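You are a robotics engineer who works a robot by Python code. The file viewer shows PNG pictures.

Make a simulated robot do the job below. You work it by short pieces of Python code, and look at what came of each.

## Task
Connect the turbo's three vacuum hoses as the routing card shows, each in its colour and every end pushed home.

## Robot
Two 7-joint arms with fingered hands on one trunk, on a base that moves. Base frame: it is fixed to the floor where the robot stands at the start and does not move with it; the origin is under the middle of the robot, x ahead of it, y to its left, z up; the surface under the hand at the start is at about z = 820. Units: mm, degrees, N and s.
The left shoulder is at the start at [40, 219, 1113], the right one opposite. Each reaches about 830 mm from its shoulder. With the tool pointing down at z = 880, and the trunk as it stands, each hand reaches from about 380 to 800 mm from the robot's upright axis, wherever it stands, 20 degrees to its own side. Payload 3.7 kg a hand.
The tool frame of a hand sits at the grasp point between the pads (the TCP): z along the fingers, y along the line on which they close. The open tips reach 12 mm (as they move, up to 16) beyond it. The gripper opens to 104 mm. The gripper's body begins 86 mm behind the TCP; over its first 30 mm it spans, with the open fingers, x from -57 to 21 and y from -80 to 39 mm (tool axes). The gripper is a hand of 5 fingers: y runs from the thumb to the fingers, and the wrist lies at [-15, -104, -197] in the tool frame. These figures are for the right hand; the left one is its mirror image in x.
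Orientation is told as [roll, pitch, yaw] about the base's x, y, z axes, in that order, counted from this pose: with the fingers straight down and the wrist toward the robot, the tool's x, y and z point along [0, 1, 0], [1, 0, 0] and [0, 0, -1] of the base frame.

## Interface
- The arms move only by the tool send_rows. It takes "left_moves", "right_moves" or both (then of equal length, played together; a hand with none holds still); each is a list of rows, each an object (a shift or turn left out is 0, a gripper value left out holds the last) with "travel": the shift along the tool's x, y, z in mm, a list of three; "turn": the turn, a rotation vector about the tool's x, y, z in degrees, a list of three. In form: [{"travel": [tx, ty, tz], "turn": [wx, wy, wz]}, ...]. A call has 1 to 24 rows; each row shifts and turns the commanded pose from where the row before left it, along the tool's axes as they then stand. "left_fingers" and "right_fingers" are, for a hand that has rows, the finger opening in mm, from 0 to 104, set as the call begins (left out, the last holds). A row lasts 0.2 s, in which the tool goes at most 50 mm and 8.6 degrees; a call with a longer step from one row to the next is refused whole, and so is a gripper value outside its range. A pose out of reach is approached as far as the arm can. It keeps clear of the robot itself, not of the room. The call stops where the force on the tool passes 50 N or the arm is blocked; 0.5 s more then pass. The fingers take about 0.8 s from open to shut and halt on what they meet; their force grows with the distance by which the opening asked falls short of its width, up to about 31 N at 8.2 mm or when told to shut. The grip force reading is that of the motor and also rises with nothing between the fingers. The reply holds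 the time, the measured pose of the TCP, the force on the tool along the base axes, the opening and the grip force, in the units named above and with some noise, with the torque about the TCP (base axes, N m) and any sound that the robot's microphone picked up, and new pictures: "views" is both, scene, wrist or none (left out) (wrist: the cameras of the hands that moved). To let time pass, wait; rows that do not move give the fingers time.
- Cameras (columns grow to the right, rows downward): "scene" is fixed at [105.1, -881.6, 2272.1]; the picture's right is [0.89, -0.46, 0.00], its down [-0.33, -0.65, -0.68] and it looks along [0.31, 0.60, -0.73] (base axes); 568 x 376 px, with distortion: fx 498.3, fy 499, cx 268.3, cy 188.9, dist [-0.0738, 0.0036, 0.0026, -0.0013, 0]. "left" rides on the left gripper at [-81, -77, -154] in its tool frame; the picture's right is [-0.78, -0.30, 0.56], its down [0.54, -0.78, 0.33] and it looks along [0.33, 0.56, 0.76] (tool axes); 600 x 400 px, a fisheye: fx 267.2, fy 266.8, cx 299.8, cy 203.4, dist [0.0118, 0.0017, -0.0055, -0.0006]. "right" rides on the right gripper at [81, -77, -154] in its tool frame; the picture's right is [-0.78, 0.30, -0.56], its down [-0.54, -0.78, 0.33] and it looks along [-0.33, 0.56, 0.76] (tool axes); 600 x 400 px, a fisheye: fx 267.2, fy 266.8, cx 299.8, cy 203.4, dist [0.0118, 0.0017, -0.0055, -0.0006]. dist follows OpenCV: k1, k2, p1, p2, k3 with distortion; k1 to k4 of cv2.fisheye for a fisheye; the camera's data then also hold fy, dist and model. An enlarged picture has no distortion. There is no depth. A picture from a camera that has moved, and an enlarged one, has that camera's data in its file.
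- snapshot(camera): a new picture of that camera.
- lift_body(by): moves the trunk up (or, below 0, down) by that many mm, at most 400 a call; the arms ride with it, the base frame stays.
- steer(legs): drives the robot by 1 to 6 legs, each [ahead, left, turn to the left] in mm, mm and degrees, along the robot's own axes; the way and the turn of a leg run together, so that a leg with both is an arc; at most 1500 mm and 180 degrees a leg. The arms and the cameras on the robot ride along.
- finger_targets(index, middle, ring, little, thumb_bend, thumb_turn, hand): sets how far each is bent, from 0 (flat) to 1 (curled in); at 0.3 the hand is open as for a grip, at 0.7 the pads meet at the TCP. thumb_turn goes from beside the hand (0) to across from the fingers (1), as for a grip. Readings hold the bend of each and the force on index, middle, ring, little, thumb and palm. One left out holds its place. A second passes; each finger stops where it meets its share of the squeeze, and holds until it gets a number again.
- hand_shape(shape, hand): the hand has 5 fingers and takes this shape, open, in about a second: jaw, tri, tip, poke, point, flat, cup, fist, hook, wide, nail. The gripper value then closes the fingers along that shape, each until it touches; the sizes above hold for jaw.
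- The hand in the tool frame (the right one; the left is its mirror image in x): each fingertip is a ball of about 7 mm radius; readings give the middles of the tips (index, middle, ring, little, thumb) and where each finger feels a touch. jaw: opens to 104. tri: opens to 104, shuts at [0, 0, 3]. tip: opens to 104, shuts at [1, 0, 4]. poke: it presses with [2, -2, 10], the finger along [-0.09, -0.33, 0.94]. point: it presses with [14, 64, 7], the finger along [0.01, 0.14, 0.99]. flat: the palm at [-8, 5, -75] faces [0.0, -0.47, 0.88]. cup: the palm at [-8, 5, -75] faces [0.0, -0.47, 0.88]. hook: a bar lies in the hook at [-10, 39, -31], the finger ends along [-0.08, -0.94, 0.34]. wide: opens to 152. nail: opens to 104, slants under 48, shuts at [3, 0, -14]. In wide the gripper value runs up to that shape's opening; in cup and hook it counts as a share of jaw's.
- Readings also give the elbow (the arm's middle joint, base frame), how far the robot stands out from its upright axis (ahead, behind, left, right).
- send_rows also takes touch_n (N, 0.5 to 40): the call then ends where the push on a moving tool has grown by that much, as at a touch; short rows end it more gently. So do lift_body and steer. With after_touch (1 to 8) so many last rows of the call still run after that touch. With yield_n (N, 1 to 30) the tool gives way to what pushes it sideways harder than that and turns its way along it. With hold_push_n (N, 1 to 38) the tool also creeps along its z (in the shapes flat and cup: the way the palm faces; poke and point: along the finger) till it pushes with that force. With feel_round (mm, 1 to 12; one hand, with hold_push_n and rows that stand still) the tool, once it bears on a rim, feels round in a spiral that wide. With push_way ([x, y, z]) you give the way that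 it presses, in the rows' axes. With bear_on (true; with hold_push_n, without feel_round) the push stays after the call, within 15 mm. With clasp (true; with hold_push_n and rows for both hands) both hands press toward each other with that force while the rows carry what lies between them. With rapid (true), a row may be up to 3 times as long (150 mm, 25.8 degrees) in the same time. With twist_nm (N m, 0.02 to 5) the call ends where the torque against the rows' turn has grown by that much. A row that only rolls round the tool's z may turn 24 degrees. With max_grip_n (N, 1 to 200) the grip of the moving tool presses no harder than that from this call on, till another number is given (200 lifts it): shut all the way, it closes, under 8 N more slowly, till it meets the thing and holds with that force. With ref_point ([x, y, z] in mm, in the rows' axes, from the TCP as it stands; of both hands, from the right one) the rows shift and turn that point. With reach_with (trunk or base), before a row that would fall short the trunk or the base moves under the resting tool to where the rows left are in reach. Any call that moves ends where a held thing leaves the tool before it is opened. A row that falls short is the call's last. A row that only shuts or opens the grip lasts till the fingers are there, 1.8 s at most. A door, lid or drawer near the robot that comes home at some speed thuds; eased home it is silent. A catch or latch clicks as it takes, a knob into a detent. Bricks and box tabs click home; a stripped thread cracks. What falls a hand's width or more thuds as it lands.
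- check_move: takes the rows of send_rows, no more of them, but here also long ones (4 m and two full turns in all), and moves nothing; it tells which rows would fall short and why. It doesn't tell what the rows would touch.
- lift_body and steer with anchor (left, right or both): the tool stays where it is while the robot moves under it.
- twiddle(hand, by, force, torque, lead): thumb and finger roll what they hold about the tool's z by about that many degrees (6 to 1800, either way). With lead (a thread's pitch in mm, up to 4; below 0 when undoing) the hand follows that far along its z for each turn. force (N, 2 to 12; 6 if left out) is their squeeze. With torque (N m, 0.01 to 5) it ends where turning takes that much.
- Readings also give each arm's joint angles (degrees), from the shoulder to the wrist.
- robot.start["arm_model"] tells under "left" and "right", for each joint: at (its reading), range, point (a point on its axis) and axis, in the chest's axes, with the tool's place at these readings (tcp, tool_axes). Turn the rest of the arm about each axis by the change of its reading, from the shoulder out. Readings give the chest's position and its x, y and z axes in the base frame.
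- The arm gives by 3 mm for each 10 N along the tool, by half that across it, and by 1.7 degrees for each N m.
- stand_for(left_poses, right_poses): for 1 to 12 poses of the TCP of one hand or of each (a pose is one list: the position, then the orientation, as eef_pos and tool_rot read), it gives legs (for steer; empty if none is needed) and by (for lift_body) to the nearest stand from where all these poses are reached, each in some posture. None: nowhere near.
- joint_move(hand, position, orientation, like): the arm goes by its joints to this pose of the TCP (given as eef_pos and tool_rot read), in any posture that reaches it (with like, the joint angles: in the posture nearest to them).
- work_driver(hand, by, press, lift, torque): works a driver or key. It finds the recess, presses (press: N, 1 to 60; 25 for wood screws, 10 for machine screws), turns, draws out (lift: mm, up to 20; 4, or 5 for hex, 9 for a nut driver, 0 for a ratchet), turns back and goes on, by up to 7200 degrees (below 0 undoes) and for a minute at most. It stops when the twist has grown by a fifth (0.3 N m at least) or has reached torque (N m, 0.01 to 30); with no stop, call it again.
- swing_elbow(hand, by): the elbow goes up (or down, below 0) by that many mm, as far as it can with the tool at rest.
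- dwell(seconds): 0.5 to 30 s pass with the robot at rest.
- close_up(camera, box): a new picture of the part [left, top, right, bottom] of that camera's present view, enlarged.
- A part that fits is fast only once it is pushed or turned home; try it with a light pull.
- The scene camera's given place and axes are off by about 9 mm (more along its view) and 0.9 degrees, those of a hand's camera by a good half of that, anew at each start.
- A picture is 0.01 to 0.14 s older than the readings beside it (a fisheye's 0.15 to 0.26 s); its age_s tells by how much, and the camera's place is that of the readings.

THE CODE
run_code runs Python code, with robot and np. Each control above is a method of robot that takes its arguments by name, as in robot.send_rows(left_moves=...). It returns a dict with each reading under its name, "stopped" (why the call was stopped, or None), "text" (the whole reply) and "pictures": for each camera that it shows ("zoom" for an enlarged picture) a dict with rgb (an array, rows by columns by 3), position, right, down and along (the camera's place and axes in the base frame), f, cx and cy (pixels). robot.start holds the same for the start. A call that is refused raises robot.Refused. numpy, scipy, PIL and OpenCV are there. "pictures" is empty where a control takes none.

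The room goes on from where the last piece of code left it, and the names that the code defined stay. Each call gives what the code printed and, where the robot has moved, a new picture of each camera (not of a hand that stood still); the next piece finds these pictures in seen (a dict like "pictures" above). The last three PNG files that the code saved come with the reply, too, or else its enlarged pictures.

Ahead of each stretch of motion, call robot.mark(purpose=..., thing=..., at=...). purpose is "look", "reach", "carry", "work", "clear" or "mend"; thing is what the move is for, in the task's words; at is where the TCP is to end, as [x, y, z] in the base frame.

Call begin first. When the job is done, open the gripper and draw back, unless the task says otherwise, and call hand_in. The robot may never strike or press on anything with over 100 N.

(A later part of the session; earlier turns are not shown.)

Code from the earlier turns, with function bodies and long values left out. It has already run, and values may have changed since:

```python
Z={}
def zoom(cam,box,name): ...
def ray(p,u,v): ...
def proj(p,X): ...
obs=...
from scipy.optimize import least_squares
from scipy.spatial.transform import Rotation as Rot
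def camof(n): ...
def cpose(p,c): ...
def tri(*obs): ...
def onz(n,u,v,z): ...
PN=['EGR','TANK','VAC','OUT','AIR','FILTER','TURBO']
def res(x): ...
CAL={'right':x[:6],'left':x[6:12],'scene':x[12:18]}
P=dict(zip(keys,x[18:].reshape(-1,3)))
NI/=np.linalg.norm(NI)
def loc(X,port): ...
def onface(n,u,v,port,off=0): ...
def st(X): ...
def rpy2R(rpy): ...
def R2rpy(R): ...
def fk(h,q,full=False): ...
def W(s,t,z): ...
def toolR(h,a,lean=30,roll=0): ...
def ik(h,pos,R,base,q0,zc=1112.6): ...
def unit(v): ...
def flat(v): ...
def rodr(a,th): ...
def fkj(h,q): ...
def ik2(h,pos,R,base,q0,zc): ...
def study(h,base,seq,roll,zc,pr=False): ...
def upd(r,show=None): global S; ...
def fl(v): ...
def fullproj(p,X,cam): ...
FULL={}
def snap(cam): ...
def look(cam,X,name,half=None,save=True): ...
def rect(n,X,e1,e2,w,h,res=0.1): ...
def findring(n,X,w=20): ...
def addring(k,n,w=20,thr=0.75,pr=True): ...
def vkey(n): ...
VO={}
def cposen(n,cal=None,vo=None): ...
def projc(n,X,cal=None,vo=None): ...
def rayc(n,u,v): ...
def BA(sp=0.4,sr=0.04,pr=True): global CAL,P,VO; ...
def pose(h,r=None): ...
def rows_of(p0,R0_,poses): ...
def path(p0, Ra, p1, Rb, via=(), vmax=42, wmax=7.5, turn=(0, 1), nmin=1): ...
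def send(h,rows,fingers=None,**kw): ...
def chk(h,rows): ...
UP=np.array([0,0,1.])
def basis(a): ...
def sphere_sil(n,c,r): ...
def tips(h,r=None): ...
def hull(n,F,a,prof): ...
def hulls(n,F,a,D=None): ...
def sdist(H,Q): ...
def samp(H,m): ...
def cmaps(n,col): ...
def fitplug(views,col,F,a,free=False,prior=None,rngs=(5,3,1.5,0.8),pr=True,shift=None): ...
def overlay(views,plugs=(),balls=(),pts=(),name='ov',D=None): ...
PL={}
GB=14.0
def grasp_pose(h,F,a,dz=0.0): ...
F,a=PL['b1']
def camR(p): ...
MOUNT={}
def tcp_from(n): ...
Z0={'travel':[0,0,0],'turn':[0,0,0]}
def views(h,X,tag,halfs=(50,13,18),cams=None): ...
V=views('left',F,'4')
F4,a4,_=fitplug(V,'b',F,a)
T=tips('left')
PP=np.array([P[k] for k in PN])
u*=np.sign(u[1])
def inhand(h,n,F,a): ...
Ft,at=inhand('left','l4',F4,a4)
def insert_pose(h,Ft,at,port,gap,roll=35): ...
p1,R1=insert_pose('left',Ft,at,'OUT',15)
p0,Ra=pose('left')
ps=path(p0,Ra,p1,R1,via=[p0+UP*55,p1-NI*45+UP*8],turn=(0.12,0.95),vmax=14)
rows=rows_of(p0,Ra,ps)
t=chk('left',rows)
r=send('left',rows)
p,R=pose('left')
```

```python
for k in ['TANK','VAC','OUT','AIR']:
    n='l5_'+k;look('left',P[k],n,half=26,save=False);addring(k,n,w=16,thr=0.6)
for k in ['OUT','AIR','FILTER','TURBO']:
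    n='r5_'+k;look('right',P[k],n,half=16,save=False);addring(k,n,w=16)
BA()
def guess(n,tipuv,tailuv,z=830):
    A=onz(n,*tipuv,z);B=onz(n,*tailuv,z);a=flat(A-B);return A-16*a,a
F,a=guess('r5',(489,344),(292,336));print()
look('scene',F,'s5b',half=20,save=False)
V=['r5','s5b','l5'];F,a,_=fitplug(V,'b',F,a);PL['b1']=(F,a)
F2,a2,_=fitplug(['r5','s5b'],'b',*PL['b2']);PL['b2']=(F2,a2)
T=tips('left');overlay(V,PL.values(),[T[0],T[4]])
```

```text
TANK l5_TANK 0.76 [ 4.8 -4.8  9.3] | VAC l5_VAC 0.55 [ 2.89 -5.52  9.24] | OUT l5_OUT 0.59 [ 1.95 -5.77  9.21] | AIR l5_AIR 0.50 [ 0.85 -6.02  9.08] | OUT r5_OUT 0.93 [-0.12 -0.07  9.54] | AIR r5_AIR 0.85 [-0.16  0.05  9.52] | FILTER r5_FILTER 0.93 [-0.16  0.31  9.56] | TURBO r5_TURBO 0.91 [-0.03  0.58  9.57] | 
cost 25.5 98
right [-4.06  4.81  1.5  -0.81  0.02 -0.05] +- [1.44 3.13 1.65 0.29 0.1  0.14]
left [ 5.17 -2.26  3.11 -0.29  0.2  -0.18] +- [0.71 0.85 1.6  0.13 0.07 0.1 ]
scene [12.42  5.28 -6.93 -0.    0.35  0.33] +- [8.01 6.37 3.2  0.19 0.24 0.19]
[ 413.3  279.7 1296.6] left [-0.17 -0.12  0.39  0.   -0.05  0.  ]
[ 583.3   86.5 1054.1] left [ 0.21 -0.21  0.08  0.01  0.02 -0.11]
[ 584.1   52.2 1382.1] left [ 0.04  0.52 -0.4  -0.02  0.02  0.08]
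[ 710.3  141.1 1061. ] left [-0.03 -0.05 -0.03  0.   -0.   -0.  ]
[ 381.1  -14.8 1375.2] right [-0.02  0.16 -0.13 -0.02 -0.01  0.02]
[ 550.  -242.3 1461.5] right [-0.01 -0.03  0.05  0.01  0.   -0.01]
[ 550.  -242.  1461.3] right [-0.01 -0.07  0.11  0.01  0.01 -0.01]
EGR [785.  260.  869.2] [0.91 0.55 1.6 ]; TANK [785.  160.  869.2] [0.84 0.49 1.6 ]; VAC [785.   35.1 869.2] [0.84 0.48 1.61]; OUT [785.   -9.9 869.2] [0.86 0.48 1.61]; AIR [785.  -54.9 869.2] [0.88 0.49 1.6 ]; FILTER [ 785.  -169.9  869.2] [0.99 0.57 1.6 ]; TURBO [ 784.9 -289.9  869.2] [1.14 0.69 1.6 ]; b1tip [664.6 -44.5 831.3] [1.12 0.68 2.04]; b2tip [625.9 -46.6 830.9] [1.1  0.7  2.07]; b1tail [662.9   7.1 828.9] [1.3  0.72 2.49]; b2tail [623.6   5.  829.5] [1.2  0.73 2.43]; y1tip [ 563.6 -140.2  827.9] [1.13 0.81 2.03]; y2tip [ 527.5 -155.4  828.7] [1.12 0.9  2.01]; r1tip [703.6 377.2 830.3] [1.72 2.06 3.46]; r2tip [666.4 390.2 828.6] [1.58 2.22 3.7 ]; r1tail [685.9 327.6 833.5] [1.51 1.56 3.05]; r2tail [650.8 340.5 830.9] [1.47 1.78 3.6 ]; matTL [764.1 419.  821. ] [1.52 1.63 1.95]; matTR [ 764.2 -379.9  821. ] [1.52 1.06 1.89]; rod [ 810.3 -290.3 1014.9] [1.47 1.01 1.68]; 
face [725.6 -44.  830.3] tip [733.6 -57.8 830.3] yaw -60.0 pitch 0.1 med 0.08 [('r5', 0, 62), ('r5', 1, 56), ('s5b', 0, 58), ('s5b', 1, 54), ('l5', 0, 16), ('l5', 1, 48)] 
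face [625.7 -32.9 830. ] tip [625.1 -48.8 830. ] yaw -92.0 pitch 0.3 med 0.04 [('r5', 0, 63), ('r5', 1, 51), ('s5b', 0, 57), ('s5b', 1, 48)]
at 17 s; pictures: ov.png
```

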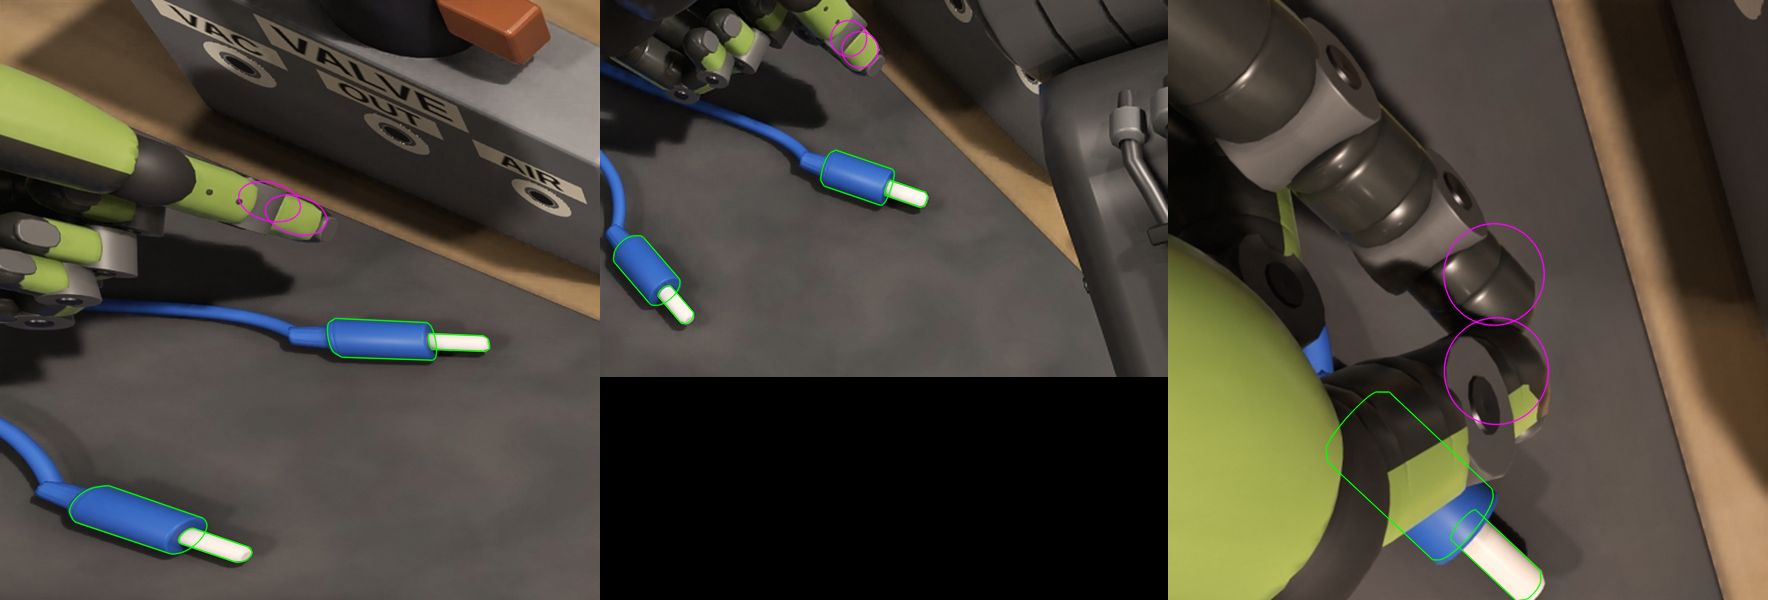

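```python
F,a=PL['b1'];Rg=toolR('left',a,30,0)
NM=np.array([-3,0,-10.])
pg=F-GB*a-Rg@NM+UP*40-NI*12
p0,Ra=pose('left');rows=rows_of(p0,Ra,path(p0,Ra,pg,Rg,vmax=14))
t=chk('left',rows);assert 'every row is in reach' in t
robot.mark(purpose='mend',thing='blue hose end that slipped: take it again',at=fl(F-GB*a-Rg@NM))
r=send('left',rows,60)
r=upd(robot.hand_shape(shape='nail',hand='left'),'left');print(r['left_fingertips'],r['left_bend'])
r=send('left',[Z0],28);print(r['left_fingertips'],r['left_bend'])
p,R=pose('left')
V=views('left',p-UP*8,'6',halfs=(62,20,26))
T=tips('left');overlay(V,PL.values(),[T[0],T[4]]);print([st(t) for t in T])
```

```text
12 rows: every row is in reach
left fingertips at the last pose, as now bent (base frame): [[710.0, 75.0, 858.0], [681.0, 96.0, 897.0], [667.0, 108.0, 897.0], [659.0, 117.0, 896.0], [699.0, 69.0, 858.0]]
t 19.6 stopped None | pos [704.   74.5 861.8] st [707.2 -33.  861.8] rot [-30.3, -0.3, 39.0] F [0.2, 0.2, -0.1] w 58.8 g 0.1 ff [0.0, 0.0, 0.1, 0.1, 0.0, 0.1] q [21.3, 54.1, -34.1, 107.0, 23.4, -57.4, 91.8] el [ 330.8  194.4 1026.1]
t 20.5 stopped None | pos [704.   74.3 861.7] st [707.1 -33.2 861.7] rot [-30.3, 0.0, 39.0] F [-0.6, -0.1, -0.2] w 96.4 g 0.0 ff [0.1, 0.0, 0.1, 0.1, 0.1, 0.0] q [21.3, 54.1, -34.1, 107.0, 23.4, -57.5, 91.8] el [ 330.8  194.4 1026.1]
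[[0.1, 58.2, 2.1], [8.6, -4.4, -48.1], [25.3, -6.8, -56.5], [35.8, -8.0, -62.2], [0.6, -59.3, 1.5]] [0.32, 0.93, 0.95, 0.96, 0.33, 0.98]
t 22.4 stopped None | pos [704.1  74.4 861.8] st [707.2 -33.2 861.8] rot [-30.3, 0.0, 39.0] F [0.2, 0.1, 0.3] w 27.7 g 0.1 ff [0.1, 0.0, 0.2, 0.0, 0.1, 0.0] q [21.3, 54.1, -34.1, 107.0, 23.4, -57.5, 91.8] el [ 330.8  194.4 1026.1]
[[-2.8, 19.9, -14.3], [8.0, -4.1, -46.8], [25.0, -6.9, -54.9], [37.0, -7.4, -61.4], [-2.1, -21.1, -14.6]] [0.71, 0.93, 0.95, 0.96, 0.5, 1.0]
[array([722. , -19. , 875.6]), array([688.3,  -8.9, 898.2]), array([676.4,   5.9, 896.6]), array([669.1,  17.5, 896.1]), array([686.2, -39. , 875.5])]
at 22 s; pictures: scene, left, ov.png
```

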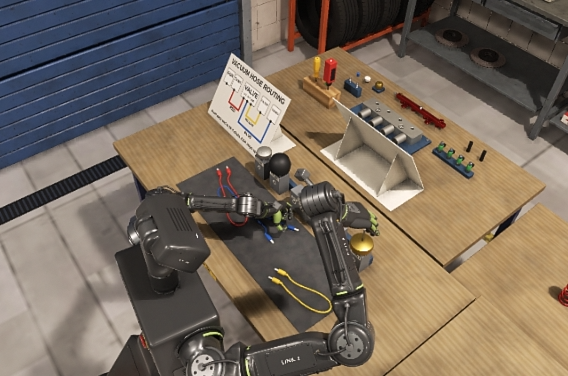

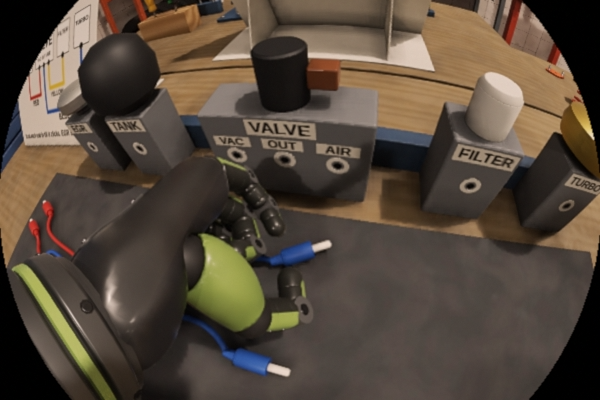

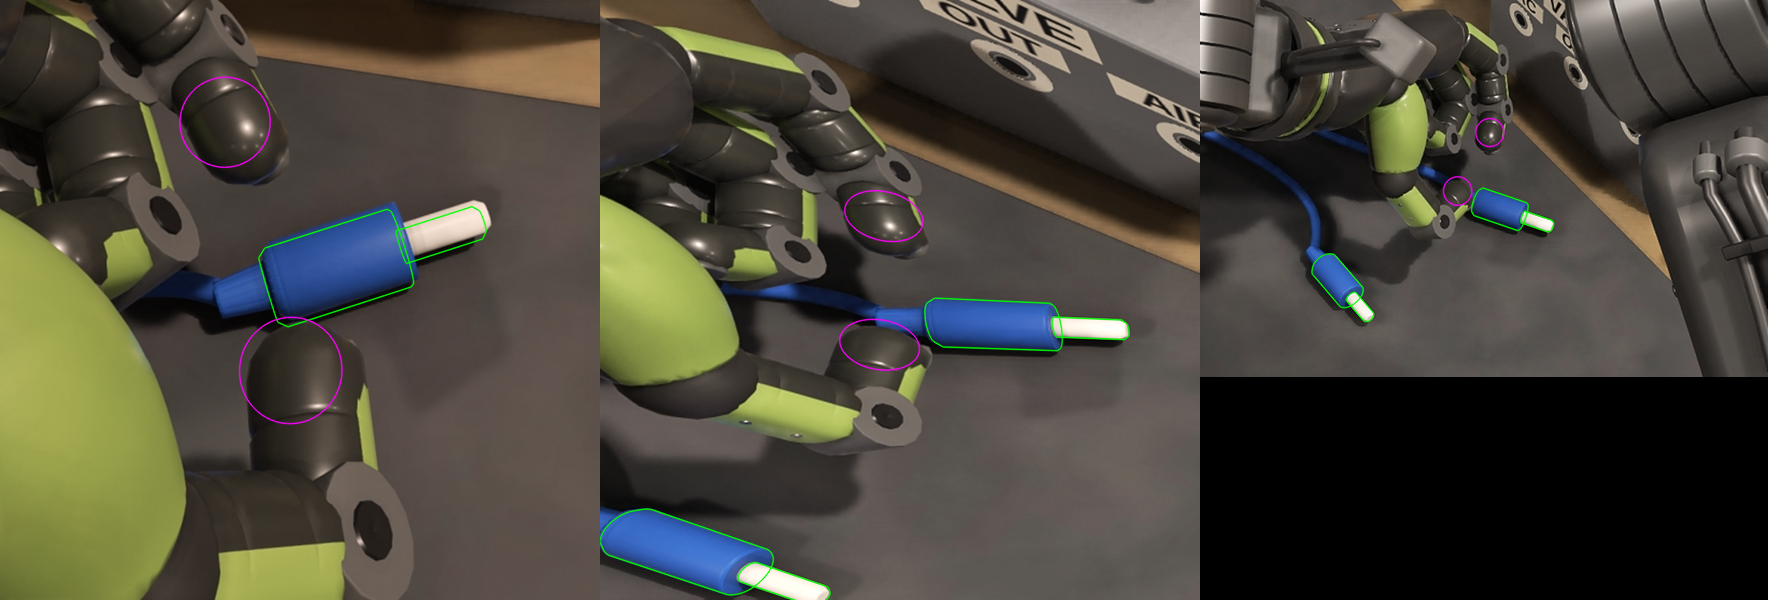

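```python
for k in ['EGR','TANK','VAC','OUT','AIR','FILTER','TURBO']:
    n='l6_'+k;look('left',P[k],n,half=26,save=False);addring(k,n,w=16,pr=False)
for k in ['VAC','OUT','AIR','FILTER','TURBO']:
    n='r6_'+k;look('right',P[k],n,half=16,save=False);addring(k,n,w=16,pr=False)
BA();print()
p,R=pose('left')
for nm,o in {'thumbDIP':[('l6',373,530),('r6',287,417),('s6',244,221)],'idxDIP':[('l6',236,38),('r6',298,170),('s6',307,110)],'midDIP':[('l6',166,215),('r6',198,252),('s6',253,140)]}.items():
    X,e=tri(*o);print(nm,e,'tool',R.T@(X-p),'z',X[2]-T[0][2])
look('right',(T[0]+T[4])/2,'r6b',half=10);look('scene',(T[0]+T[4])/2,'s6b',half=13);look('left',(T[0]+T[4])/2,'l6b',half=42)
```

```text
cost 30.9 122
right [-3.4   5.17  0.82 -0.72  0.02 -0.08] +- [1.47 3.04 1.93 0.29 0.09 0.13]
left [ 4.69 -2.46  2.22 -0.33  0.2  -0.19] +- [0.87 0.74 1.98 0.09 0.07 0.1 ]
scene [12.94  4.91 -7.97  0.    0.33  0.28] +- [7.92 6.2  3.35 0.18 0.24 0.19]
[ 413.3  279.7 1296.6] left [-0.13 -0.3   0.31  0.01 -0.04 -0.03]
[ 583.3   86.5 1054.1] left [ 0.74 -0.65 -0.14  0.02  0.01 -0.15]
[ 584.1   52.2 1382.1] left [-0.01  0.35 -0.47 -0.02  0.01  0.04]
[ 638.6   29.3 1036.2] left [-0.51  0.93  0.39 -0.01  0.01  0.04]
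[ 710.3  141.1 1061. ] left [ 0.15 -0.09 -0.06  0.    0.    0.  ]
[ 381.1  -14.8 1375.2] right [-0.02  0.24 -0.12 -0.04 -0.01  0.02]
[ 550.  -242.3 1461.5] right [-0.01 -0.04  0.02  0.01  0.   -0.01]
[ 550.  -242.  1461.3] right [-0.02 -0.08  0.09  0.01  0.01 -0.  ]
[ 550.1 -242.  1461.4] right [ 0.01 -0.04  0.02  0.01  0.   -0.01]
EGR [784.5 259.9 870.3] [1.07 0.55 1.92]; TANK [784.5 160.  870.4] [1.03 0.48 1.92]; VAC [784.7  35.1 870.4] [1.04 0.46 1.92]; OUT [784.8  -9.9 870.3] [1.05 0.46 1.92]; AIR [784.8 -54.9 870.4] [1.07 0.47 1.92]; FILTER [ 784.9 -169.9  870.4] [1.16 0.54 1.91]; TURBO [ 785.  -290.   870.4] [1.29 0.65 1.91]; b1tip [664.4 -44.7 832.4] [1.28 0.68 2.28]; b2tip [625.7 -46.8 832. ] [1.27 0.7  2.3 ]; b1tail [662.7   7.  829.9] [1.45 0.72 2.69]; b2tail [623.5   4.7 830.5] [1.35 0.74 2.64]; y1tip [ 563.6 -140.4  829. ] [1.31 0.81 2.28]; y2tip [ 527.4 -155.7  829.8] [1.3  0.89 2.26]; r1tip [703.  377.  831.5] [1.83 2.06 3.64]; r2tip [665.9 390.  829.8] [1.69 2.22 3.85]; r1tail [685.4 327.4 834.6] [1.6  1.54 3.16]; r2tail [650.3 340.3 832. ] [1.57 1.77 3.68]; matTL [763.4 418.8 822.3] [1.61 1.62 2.23]; matTR [ 764.3 -380.   822.3] [1.64 1.04 2.17]; rod [ 810.4 -290.3 1016. ] [1.54 0.98 1.99]; 
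thumbDIP [0.1, 0.3, 0.2] tool [ -8.83 -46.75 -19.74] z 7.740766279641093
idxDIP [1.5, 0.5, 1.0] tool [-10.05  30.74 -18.1 ] z 6.940766279641139
midDIP [0.2, 0.4, 0.3] tool [  3.46   1.65 -28.66] z 9.240766279641093
at 22 s; pictures: r6b.png, s6b.png, l6b.png
```

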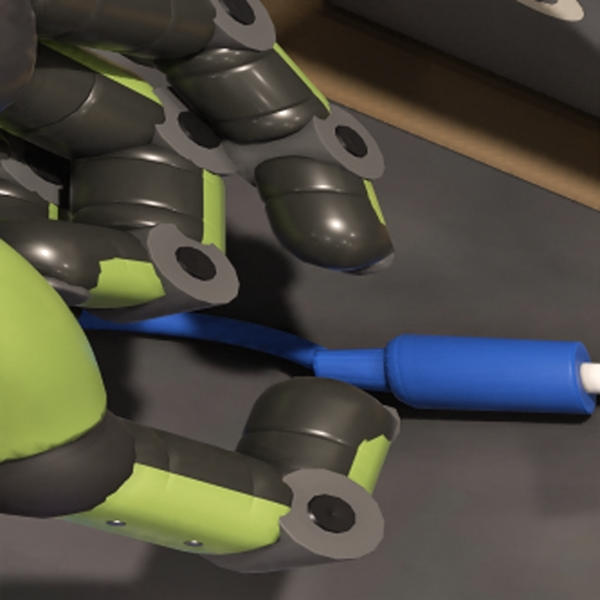

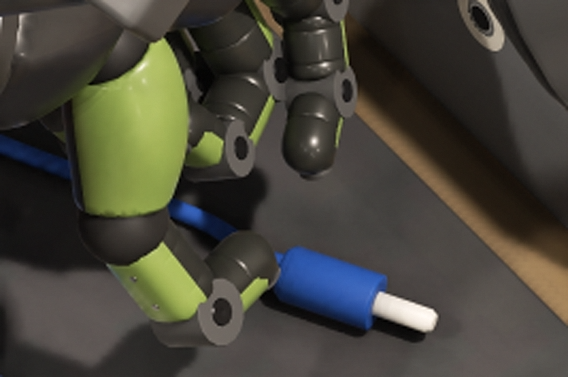

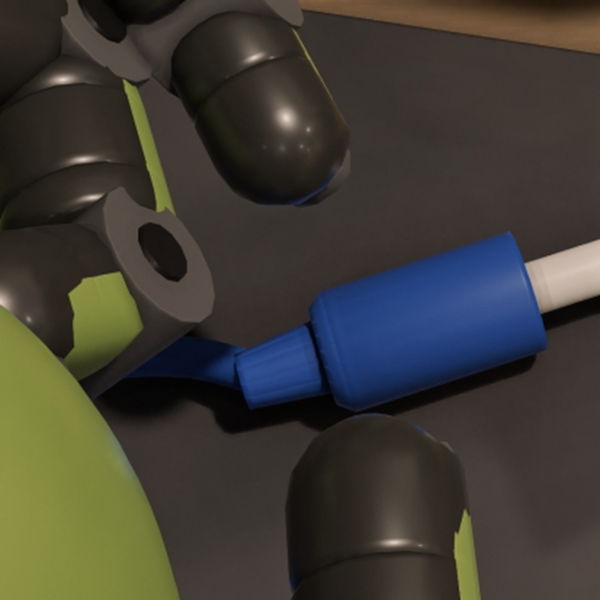

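```python
F,a,_=fitplug(['r6','l6','s6'],'b',*PL['b1']);PL['b1']=(F,a)
NM=np.array([-2.45,-0.6,-14.45]);GB=18.0
Rg=toolR('left',flat(a),20,0);pg=F-GB*flat(a)-Rg@NM+UP*0.0
p0,Ra=pose('left');rows=rows_of(p0,Ra,path(p0,Ra,pg,Rg,via=[pg+UP*30,pg+UP*18],vmax=9,turn=(0,0.5)))
r=send('left',rows,touch_n=2.5);print(r['left_fingertips'],r.get('left_touch'),[st(t) for t in tips('left')[[0,4]]])
V=views('left',F-8*a,'7',halfs=(50,12,16))
T=tips('left');overlay(V,PL.values(),[T[0],T[4]])
```

```text
face [725.5 -44.  831.3] tip [733.3 -57.7 831.5] yaw -60.2 pitch 0.6 med 0.08 [('r6', 0, 64), ('r6', 1, 55), ('l6', 0, 63), ('l6', 1, 55), ('s6', 0, 60), ('s6', 1, 54)] 
t 25.0 stopped None | pos [714.4  79.1 816.5] st [718.1 -30.1 816.5] rot [-20.1, 0.2, 38.5] F [-0.4, 0.4, 1.5] w 28.1 g 0.1 ff [0.1, 0.1, 0.1, 0.1, 1.4, 0.0] q [26.7, 47.9, -39.6, 98.2, 20.8, -63.0, 85.0] el [ 351.   171.7 1006.5]
[[-2.3, 21.2, -13.4], [8.0, -4.1, -46.8], [25.0, -6.9, -54.9], [37.0, -7.4, -61.4], [-1.7, -22.9, -15.1]] [None, None, None, None, [3.0, -23.8, -8.1]] [array([735.4, -17.4, 829.8]), array([696.5, -38.3, 831.3])]
at 25 s; pictures: scene, left, ov.png
```

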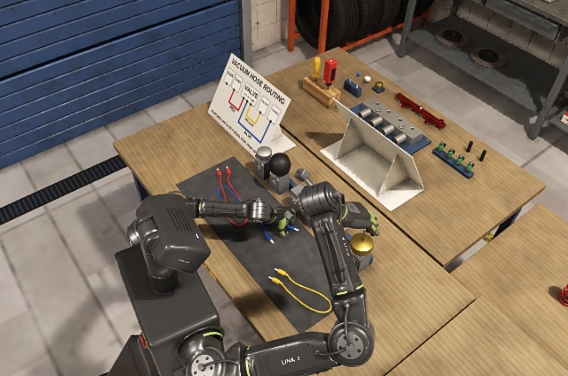

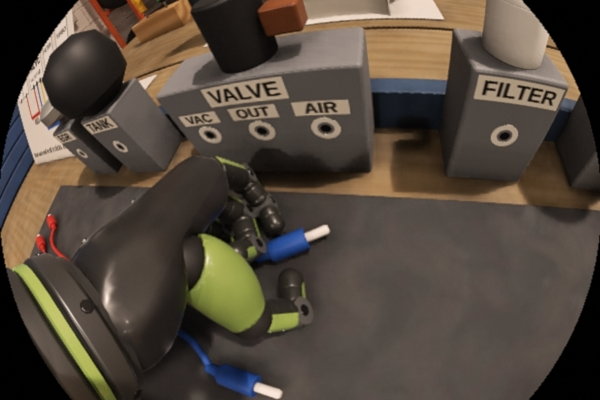

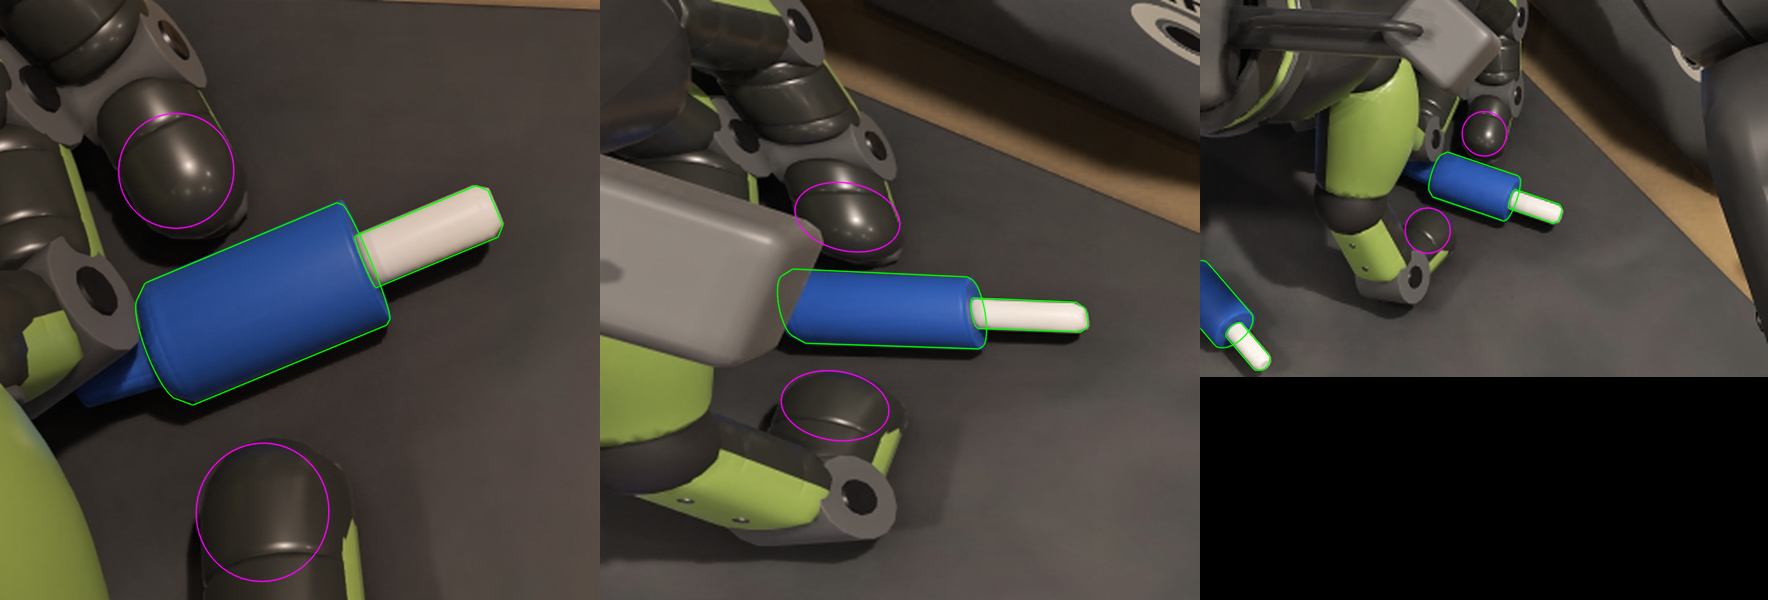

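```python
r=send('left',[Z0],0,max_grip_n=6);print(r['left_fingertips'],r.get('left_touch'),r['left_bend'])
def rel(h,d,n=1):
    p,R=pose(h);return [{'travel':fl(R.T@np.array(d,float)/n),'turn':[0,0,0]}]*n
def camframe(n,F,a):
    o,R=cposen(n);h=camof(n);c=CAL[h];Rm=MOUNT[h][1]@Rot.from_rotvec(np.radians(c[3:])).as_matrix();om=np.array([-81 if h=='left' else 81,-77,-154])+MOUNT[h][1]@c[:3]
    return om+Rm@(R.T@(F-o)),Rm@(R.T@a)
def report(n,F,a):
    Ft,at=camframe(n,F,a);print('   in tool: face',Ft,'axis',at,'lean %.1f'%np.degrees(np.arcsin(at[2])),'tip',Ft+16*at);return Ft,at
V=views('left',F-8*a,'8',halfs=(50,12,16));F8,a8,_=fitplug(V,'b',F,a);report('l8',F8,a8)
r=send('left',rel('left',UP*8,1));print(r['left_fingertips'],r.get('left_touch'))
V=views('left',F8-8*a+UP*8,'9',halfs=(50,12,16));F9,a9,_=fitplug(V,'b',F8+UP*8,a8);report('l9',F9,a9)
T=tips('left');overlay(V,[(F9,a9)],[T[0],T[4]])
```

```text
t 26.7 stopped None | pos [714.6  79.  816.4] st [718.3 -30.2 816.4] rot [-20.1, 0.2, 38.4] F [-0.4, 0.5, 1.3] w 11.1 g 3.3 ff [3.3, 0.0, 0.0, 0.0, 3.5, 0.1] q [26.7, 47.9, -39.7, 98.2, 20.8, -63.0, 85.0] el [ 351.8  166.9 1008.8]
[[-2.9, 12.0, -14.3], [8.4, -4.0, -51.5], [25.2, -7.7, -60.4], [36.8, -8.8, -66.2], [-2.8, -14.1, -15.4]] [[-3.6, 7.0, -13.2], None, None, None, [-2.2, -8.2, -14.3]] [0.74, 0.96, 0.98, 0.99, 0.5, 1.0]
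face [723.5 -44.6 829.6] tip [731.1 -58.5 829.4] yaw -61.1 pitch -0.7 med 0.10 [('l8', 0, 51), ('l8', 1, 56), ('r8', 0, 38), ('r8', 1, 56), ('s8', 0, 46), ('s8', 1, 54)] 
   in tool: face [-17.79  -1.24  -7.63] axis [-0.93 -0.02  0.35] lean 20.8 tip [-32.74  -1.49  -1.95]
t 27.4 stopped None | pos [714.1  79.  823.8] st [717.8 -30.1 823.8] rot [-20.1, 0.1, 38.4] F [-1.1, 0.2, -0.3] w 10.7 g 2.6 ff [3.1, 0.1, 0.1, 0.1, 3.1, 0.0] q [27.9, 48.9, -40.8, 99.0, 21.6, -63.6, 85.7] el [ 354.9  170.9 1014.6]
[[-2.9, 12.0, -14.3], [7.2, -4.8, -54.3], [25.2, -6.9, -60.3], [35.6, -7.4, -66.9], [-2.8, -14.1, -15.4]] [[-2.6, 6.8, -13.3], None, None, None, [-2.5, -8.1, -14.1]]
face [721.9 -46.3 840.6] tip [729.7 -60.1 840.9] yaw -60.5 pitch 0.9 med 0.18 [('l9', 0, 51), ('l9', 1, 53), ('r9', 0, 41), ('r9', 1, 55), ('s9', 0, 47), ('s9', 1, 53)] 
   in tool: face [-20.09  -2.71 -10.58] axis [-0.94 -0.01  0.33] lean 19.2 tip [-35.2   -2.8   -5.33]
at 27 s; pictures: scene, left, ov.png
```

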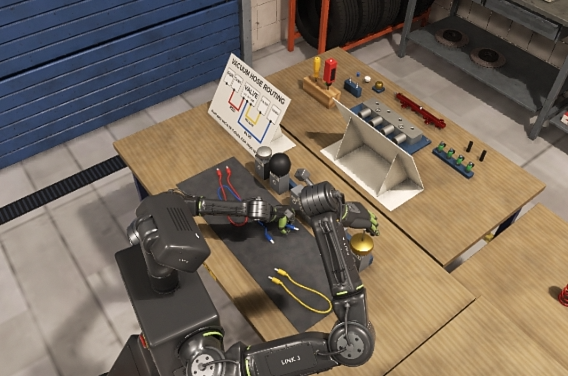

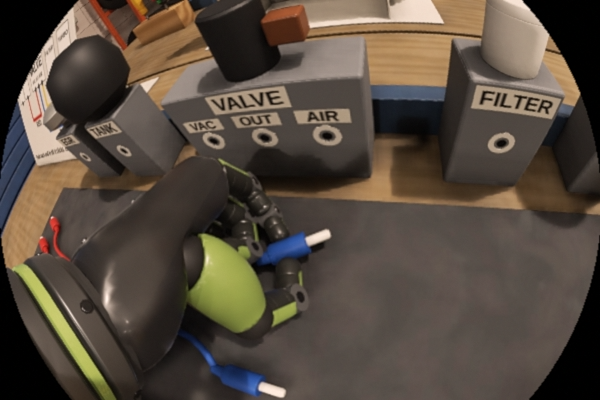

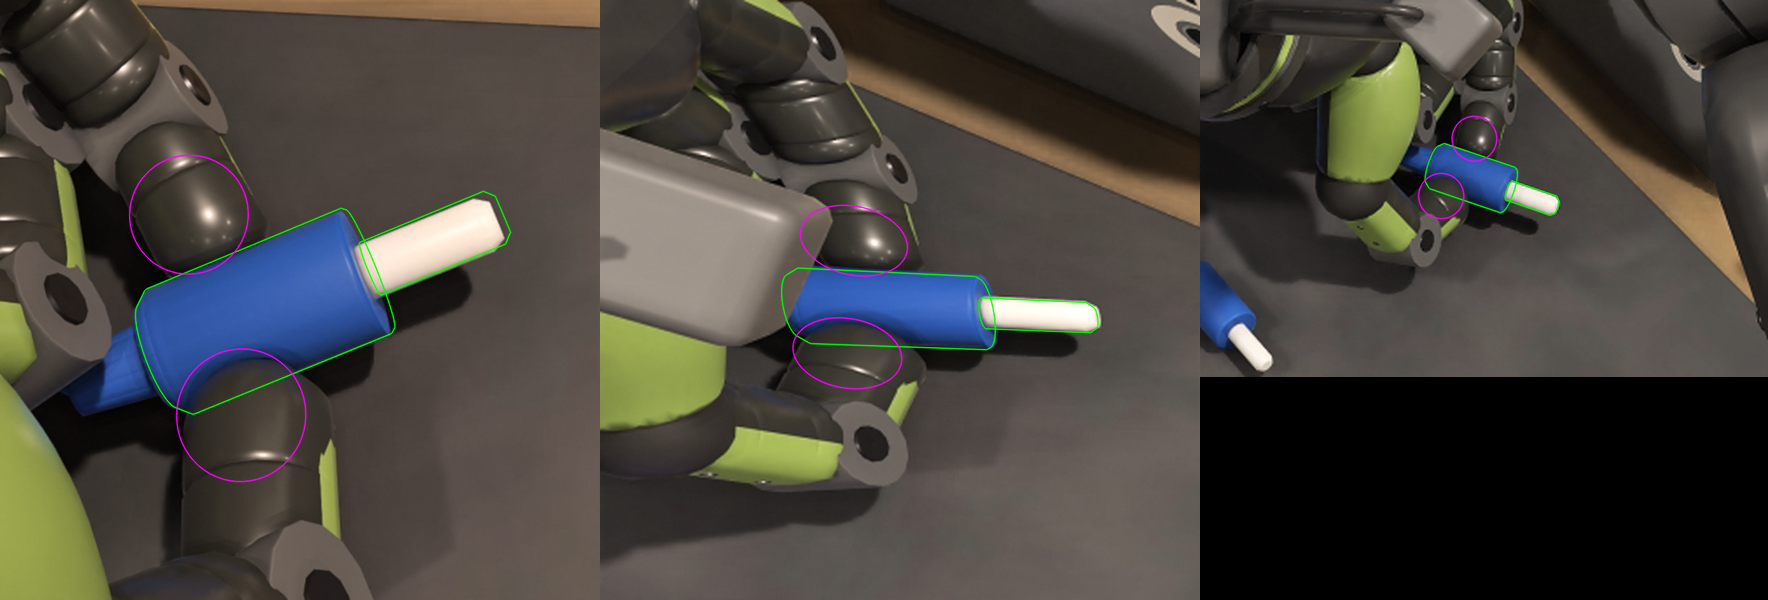

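```python
def refine(cam,tag,ports=PN,pr=True,keep=False,sp=0.7,sr=0.12):
    O=[]
    for k in ports:
        uv=fullproj(FULL[cam],P[k],cam)[0];H,Wd=FULL[cam]['rgb'].shape[:2]
        o,R=cpose(FULL[cam],CAL[cam]);d=unit(P[k]-o)
        if not(12<uv[0]<Wd-12 and 12<uv[1]<H-12) or d@R[:,2]<0.42 or d@NI<0.12: continue
        n=cam[0]+tag+'_'+k;look(cam,P[k],n,half=24 if np.linalg.norm(P[k]-o)<450 else 15,save=False)
        q,sc,ab=findring(n,P[k],17)
        if sc>0.72:
            O.append((k,n,q,sc))
            if keep: obs[k].append((n,*q))
    if not O: print(cam,'no rings');return
    v=vkey(O[0][1])
    def res(x):
        r=[]
        for k,n,q,sc in O:
            o,R=cposen(n,None,{v:x});d=(P[k]-o)@R;p=Z[n];sg=(1.5e-4 if cam=='scene' else 4e-4)/(d[2]/np.linalg.norm(d))**1.5
            r+=[(d[0]/d[2]-(q[0]-p['cx'])/p['f'])/sg,(d[1]/d[2]-(q[1]-p['cy'])/p['f'])/sg]
        return np.r_[r,x[:3]/sp,x[3:]/sr]
    s=least_squares(res,np.zeros(6),loss='soft_l1');VO[v]=s.x
    if pr:print(cam,[(k,round(sc,2)) for k,n,q,sc in O],'vo',s.x,'cost %.1f'%s.cost)
def views(h,X,tag,halfs=(50,13,18),cams=None,ref=True,pr=True):
    o='right' if h=='left' else 'left';out=[]
    for cam,hf in zip([h,o,'scene'],halfs):
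        if cams and cam not in cams: continue
        snap(cam);n=cam[0]+tag;look(cam,X,n,half=hf,save=False);out.append(n)
        if ref and cam!='scene': refine(cam,tag,pr=pr)
    return out
def own(n,col,F,a,ymid):
    return fitplug([n],col,F,a,prior=lambda f,b:[(camframe(n,f-GB*b,b)[0][1]-ymid)/0.1],pr=False)
V=views('left',F9-8*a,'9',halfs=(50,12,16));F9,a9,_=fitplug(V,'b',F9,a9);report('l9',F9,a9)
for n,f,b in [('l8',F8,a8),('l9',F9,a9)]: report(n,*own(n,'b',f,b,-1.0)[:2])
r=upd(robot.dwell(seconds=2),'left');print(r['left_fingertips'],r.get('left_touch'))
V=views('left',F9-8*a,'10',halfs=(50,12,16));F10,a10,_=fitplug(V,'b',F9,a9);report('l10',F10,a10);report('l10',*own('l10','b',F10,a10,-1.0)[:2])
T=tips('left');overlay(V,[(F10,a10)],[T[0],T[4]])
```

```text
left [('EGR', 0.94), ('TANK', 0.93), ('VAC', 0.91), ('OUT', 0.91), ('AIR', 0.91), ('FILTER', 0.92)] vo [ 0.45 -0.47 -0.21  0.04  0.   -0.01] cost 0.6
right [('TANK', 0.91), ('VAC', 0.92), ('OUT', 0.91), ('AIR', 0.92), ('FILTER', 0.94), ('TURBO', 0.91)] vo [-0.21 -0.07  0.09  0.01  0.01 -0.04] cost 0.3
face [722.8 -45.6 838.8] tip [730.3 -59.5 839.4] yaw -61.6 pitch 2.1 med 0.07 [('l9', 0, 52), ('l9', 1, 55), ('r9', 0, 43), ('r9', 1, 55), ('s9', 0, 48), ('s9', 1, 53)] 
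   in tool: face [-18.6   -1.85  -8.91] axis [-0.95 -0.02  0.31] lean 18.0 tip [-33.81  -2.23  -3.97]
   in tool: face [-18.12  -1.53  -8.37] axis [-0.94 -0.03  0.33] lean 19.4 tip [-33.2   -1.98  -3.06]
   in tool: face [-18.07  -1.31  -7.83] axis [-0.95 -0.02  0.32] lean 18.9 tip [-33.2   -1.58  -2.64]
t 29.4 stopped None | pos [714.   78.7 823.4] st [717.7 -30.4 823.4] rot [-20.1, 0.2, 38.4] F [1.0, -0.4, -0.4] w 10.7 g 3.1 ff [3.1, 0.0, 0.0, 0.1, 3.0, 0.0] q [27.9, 48.9, -40.7, 99.0, 21.6, -63.6, 85.7] el [ 355.4  168.1 1013. ]
[[-2.9, 12.0, -14.3], [7.2, -4.8, -54.3], [25.2, -6.9, -60.3], [35.6, -7.4, -66.9], [-2.8, -14.1, -15.4]] [[-3.5, 6.7, -14.1], None, None, None, [-2.9, -7.9, -14.2]]
left [('EGR', 0.95), ('TANK', 0.93), ('VAC', 0.91), ('OUT', 0.91), ('AIR', 0.91), ('FILTER', 0.91)] vo [ 0.24 -0.65 -0.98  0.08 -0.08  0.03] cost 1.8
right [('TANK', 0.9), ('VAC', 0.92), ('OUT', 0.91), ('AIR', 0.92), ('FILTER', 0.94), ('TURBO', 0.91)] vo [-0.11 -0.08  0.03  0.02  0.01 -0.03] cost 0.3
face [723.  -45.2 837.9] tip [730.7 -59.  838.2] yaw -60.9 pitch 1.2 med 0.05 [('l10', 0, 51), ('l10', 1, 55), ('r10', 0, 43), ('r10', 1, 55), ('s10', 0, 47), ('s10', 1, 53)] 
   in tool: face [-17.95  -1.13  -7.5 ] axis [-0.95 -0.01  0.32] lean 18.9 tip [-33.08  -1.33  -2.32]
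   in tool: face [-18.11  -1.3   -7.9 ] axis [-0.95 -0.02  0.32] lean 18.8 tip [-33.25  -1.55  -2.76]
at 29 s; pictures: scene, ov.png
```

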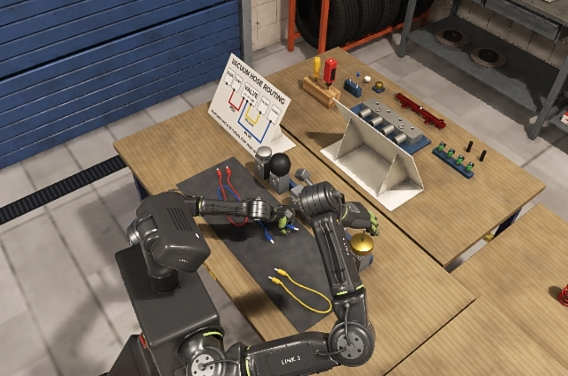

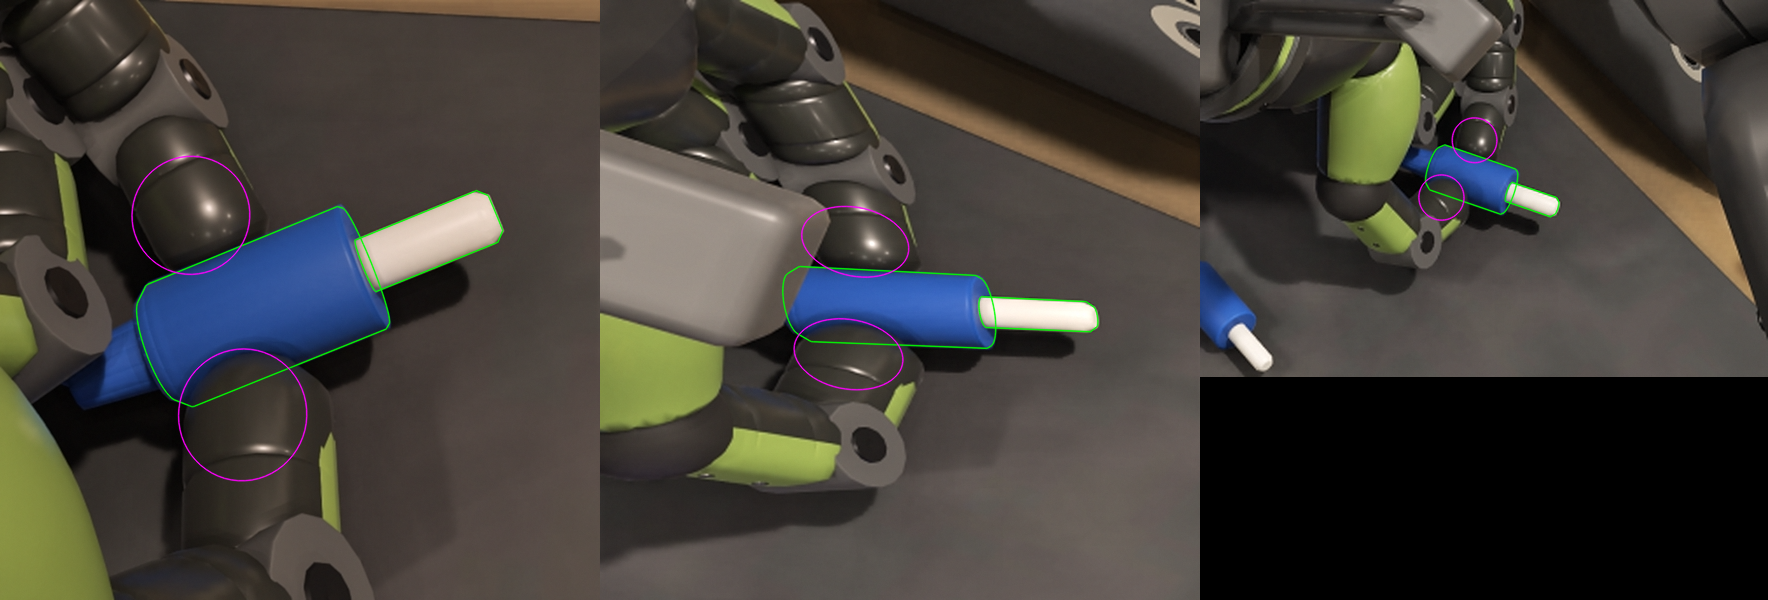

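```python
def insert_pose(h,Ft,at,port,gap,roll=30):
    R=toolR(h,NI,np.degrees(np.arcsin(at[2])),roll*(1 if h=='right' else -1));b=R@at;c=np.cross(b,NI)
    R=Rot.from_rotvec(unit(c)*np.arcsin(np.linalg.norm(c))).as_matrix()@R
    return P[port]-NI*(gap+16)-R@Ft,R
Ft,at=camframe('l10',F10,a10)
p1,R1=insert_pose('left',Ft,at,'OUT',12)
p0,Ra=pose('left');ps=path(p0,Ra,p1,R1,via=[p0+UP*30,p1-NI*22+UP*3],turn=(0.05,0.95),vmax=12)
rows=rows_of(p0,Ra,ps);print([st(q+Q@(Ft+16*at)).tolist() for q,Q in ps]);t=chk('left',rows)
assert 'every row is in reach' in t
robot.mark(purpose='carry',thing='blue hose end to VALVE OUT',at=fl(p1))
r=send('left',rows,max_grip_n=12);print(r['left_fingertips'],r.get('left_touch'),r['left_moment'])
def aim(h,col,port,tag,Ft,at,halfs=(60,14,20)):
    p,R=pose(h);F,a=p+R@Ft,R@at
    V=views(h,F+8*a,tag,halfs=halfs)
    Fo,ao,_=own(V[0],col,F,a,-1.0);print('own:',st(Fo+16*ao)-st(P[port]));report(V[0],Fo,ao)
    F,a,_=fitplug(V,col,Fo,ao);print('tip - port',st(F+16*a)-st(P[port]));Ft,at=report(V[0],F,a)
    overlay(V,[(F,a)],pts=[P[port]]);return F,a,Ft,at,V
F,a,Ft,at,V=aim('left','b','OUT','11',Ft,at)
```

```text
[[731.6, -57.2, 840.9], [734.0, -55.1, 847.2], [737.4, -51.4, 854.4], [740.9, -46.8, 860.3], [744.4, -41.6, 864.9], [748.1, -36.0, 868.4], [752.0, -30.2, 870.8], [756.1, -24.5, 872.1], [760.5, -18.9, 872.5], [765.3, -13.8, 871.9], [769.2, -10.3, 870.8], [772.8, -9.9, 870.3]]
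12 rows: every row is in reach
left fingertips at the last pose, as now bent (base frame): [[732.0, 113.0, 866.0], [709.0, 112.0, 903.0], [691.0, 107.0, 906.0], [678.0, 106.0, 908.0], [735.0, 91.0, 879.0]]
t 32.3 stopped None | pos [735.4  96.  859.9] st [741.5 -16.5 859.9] rot [-18.6, 29.5, 99.0] F [-1.0, -0.1, -0.2] w 9.4 g 5.2 ff [5.5, 0.1, 0.1, 0.0, 5.3, 0.0] q [36.8, 33.5, -24.9, 85.7, 28.4, -98.2, 124.9] el [401.6  97.7 997.9]
[[-3.6, 10.1, -13.1], [7.9, -2.5, -56.8], [25.1, -5.2, -65.7], [37.0, -6.1, -70.2], [-1.2, -14.4, -14.6]] [[-3.4, 7.2, -13.6], None, None, None, [-2.6, -8.2, -14.2]] [0.0, -0.02, -0.02]
left no rings
right [('OUT', 0.93), ('AIR', 0.84), ('FILTER', 0.93), ('TURBO', 0.92)] vo [-0.   -0.05  0.07  0.02  0.02 -0.01] cost 0.1
own: [-13.5  -8.9  -4.4]
   in tool: face [-15.85  -1.73  -2.48] axis [-0.88 -0.04  0.47] lean 27.8 tip [-29.98  -2.45   4.99]
face [755.7 -15.8 874.3] tip [771.4 -17.9 875. ] yaw -7.8 pitch 2.3 med 0.10 [('l11', 0, 40), ('l11', 1, 55), ('r11', 0, 23), ('r11', 1, 51), ('s11', 0, 16), ('s11', 1, 51)] 
tip - port [-13.2  -8.    4.7]
   in tool: face [-18.11  -3.84  -8.41] axis [-0.93 -0.14  0.35] lean 20.4 tip [-32.92  -6.12  -2.82]
at 32 s; pictures: scene, left, ov.png
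```

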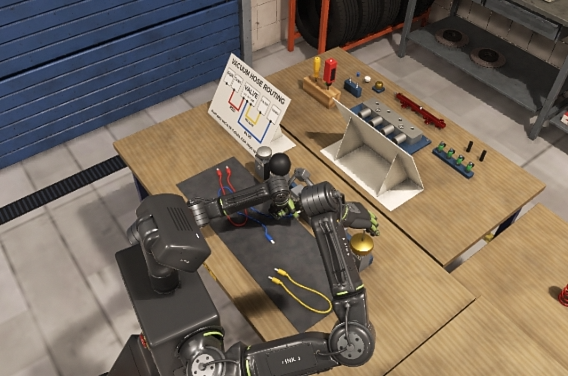

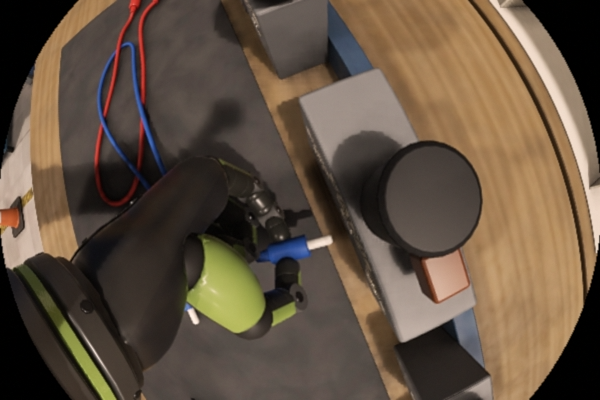

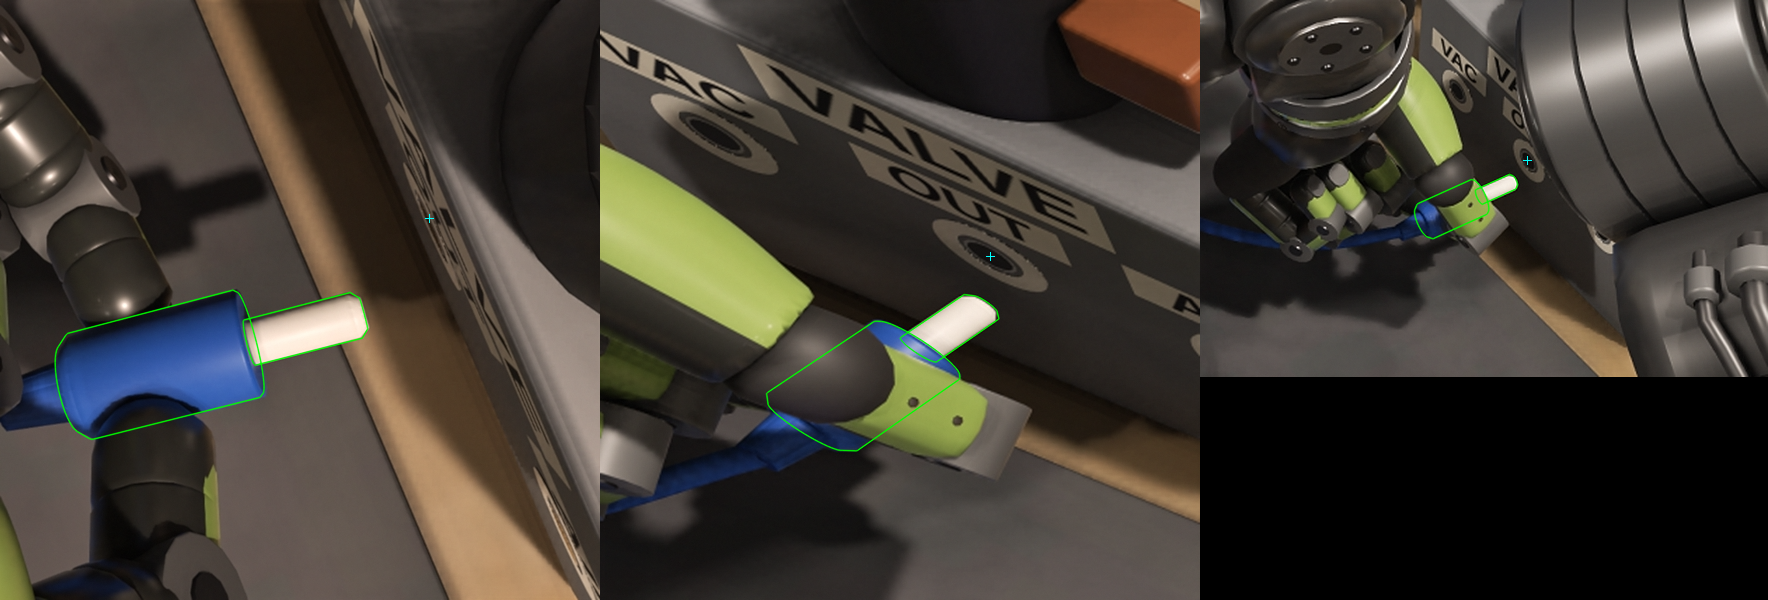

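```python
def correct(h,F,a,port,gap,n=None,dyaw=0):
    p,R=pose(h);tip=F+16*a;tgt=rodr(UP,np.radians(dyaw))@NI;c=np.cross(a,tgt);Q=Rot.from_rotvec(unit(c)*np.arcsin(np.linalg.norm(c))).as_matrix()
    p1=P[port]-NI*gap+Q@(p-tip)
    n=n or max(2,int(np.ceil(max(np.linalg.norm(p1-p)/5,np.degrees(np.linalg.norm(c))/3))))
    return rows_of(p,R,path(p,R,p1,Q@R,vmax=1e3,wmax=1e3,nmin=n)),p1
print(st(p1),st(pose('left')[0]))
rows,p1=correct('left',F,a,'OUT',4.5)
r=send('left',rows+[Z0]);print(r['left_fingertips'],r.get('left_touch'),r['left_moment'],st(p1))
def aim(h,col,port,tag,Ft,at,halfs=(60,11,16),cams=None):
    p,R=pose(h);F,a=p+R@Ft,R@at
    V=views(h,F+8*a,tag,halfs=halfs,cams=cams)
    F,a,_=fitplug(V,col,F,a);print('tip - port',st(F+16*a)-st(P[port]));Ft,at=report(V[0],F,a)
    overlay(V,[(F,a)],pts=[P[port]]);return F,a,Ft,at,V
F,a,Ft,at,V=aim('left','b','OUT','12',Ft,at)
```

```text
[742.2 -15.5 858.7] [741.5 -16.5 859.9]
t 33.3 stopped None | pos [744.1 101.5 855.3] st [750.9 -12.4 855.3] rot [-15.8, 29.5, 108.5] F [0.8, -0.7, -0.4] w 9.4 g 5.6 ff [5.4, 0.0, 0.0, 0.0, 5.3, 0.0] q [39.5, 30.7, -24.6, 80.4, 26.3, -101.1, 129.9] el [419.   86.3 998. ]
[[-3.6, 10.1, -13.1], [7.9, -2.5, -56.8], [25.1, -5.2, -65.7], [37.0, -6.1, -70.2], [-1.2, -14.4, -14.6]] [[-3.1, 7.3, -13.6], None, None, None, [-2.0, -7.5, -14.2]] [-0.01, -0.02, 0.0] [749.7 -12.6 856.5]
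left no rings
right [('OUT', 0.85), ('AIR', 0.9), ('FILTER', 0.94), ('TURBO', 0.92)] vo [ 0.01 -0.01  0.01  0.    0.    0.  ] cost 0.1
face [765.2  -8.4 868. ] tip [781.   -8.5 867.9] yaw -0.4 pitch -0.3 med 0.09 [('l12', 0, 34), ('l12', 1, 55), ('r12', 0, 13), ('r12', 1, 34), ('s12', 0, 18), ('s12', 1, 21)] 
tip - port [-3.6  1.4 -2.4]
   in tool: face [-17.65  -3.46  -7.09] axis [-0.92 -0.15  0.36] lean 20.9 tip [-32.41  -5.85  -1.39]
at 34 s; pictures: scene, left, ov.png
```

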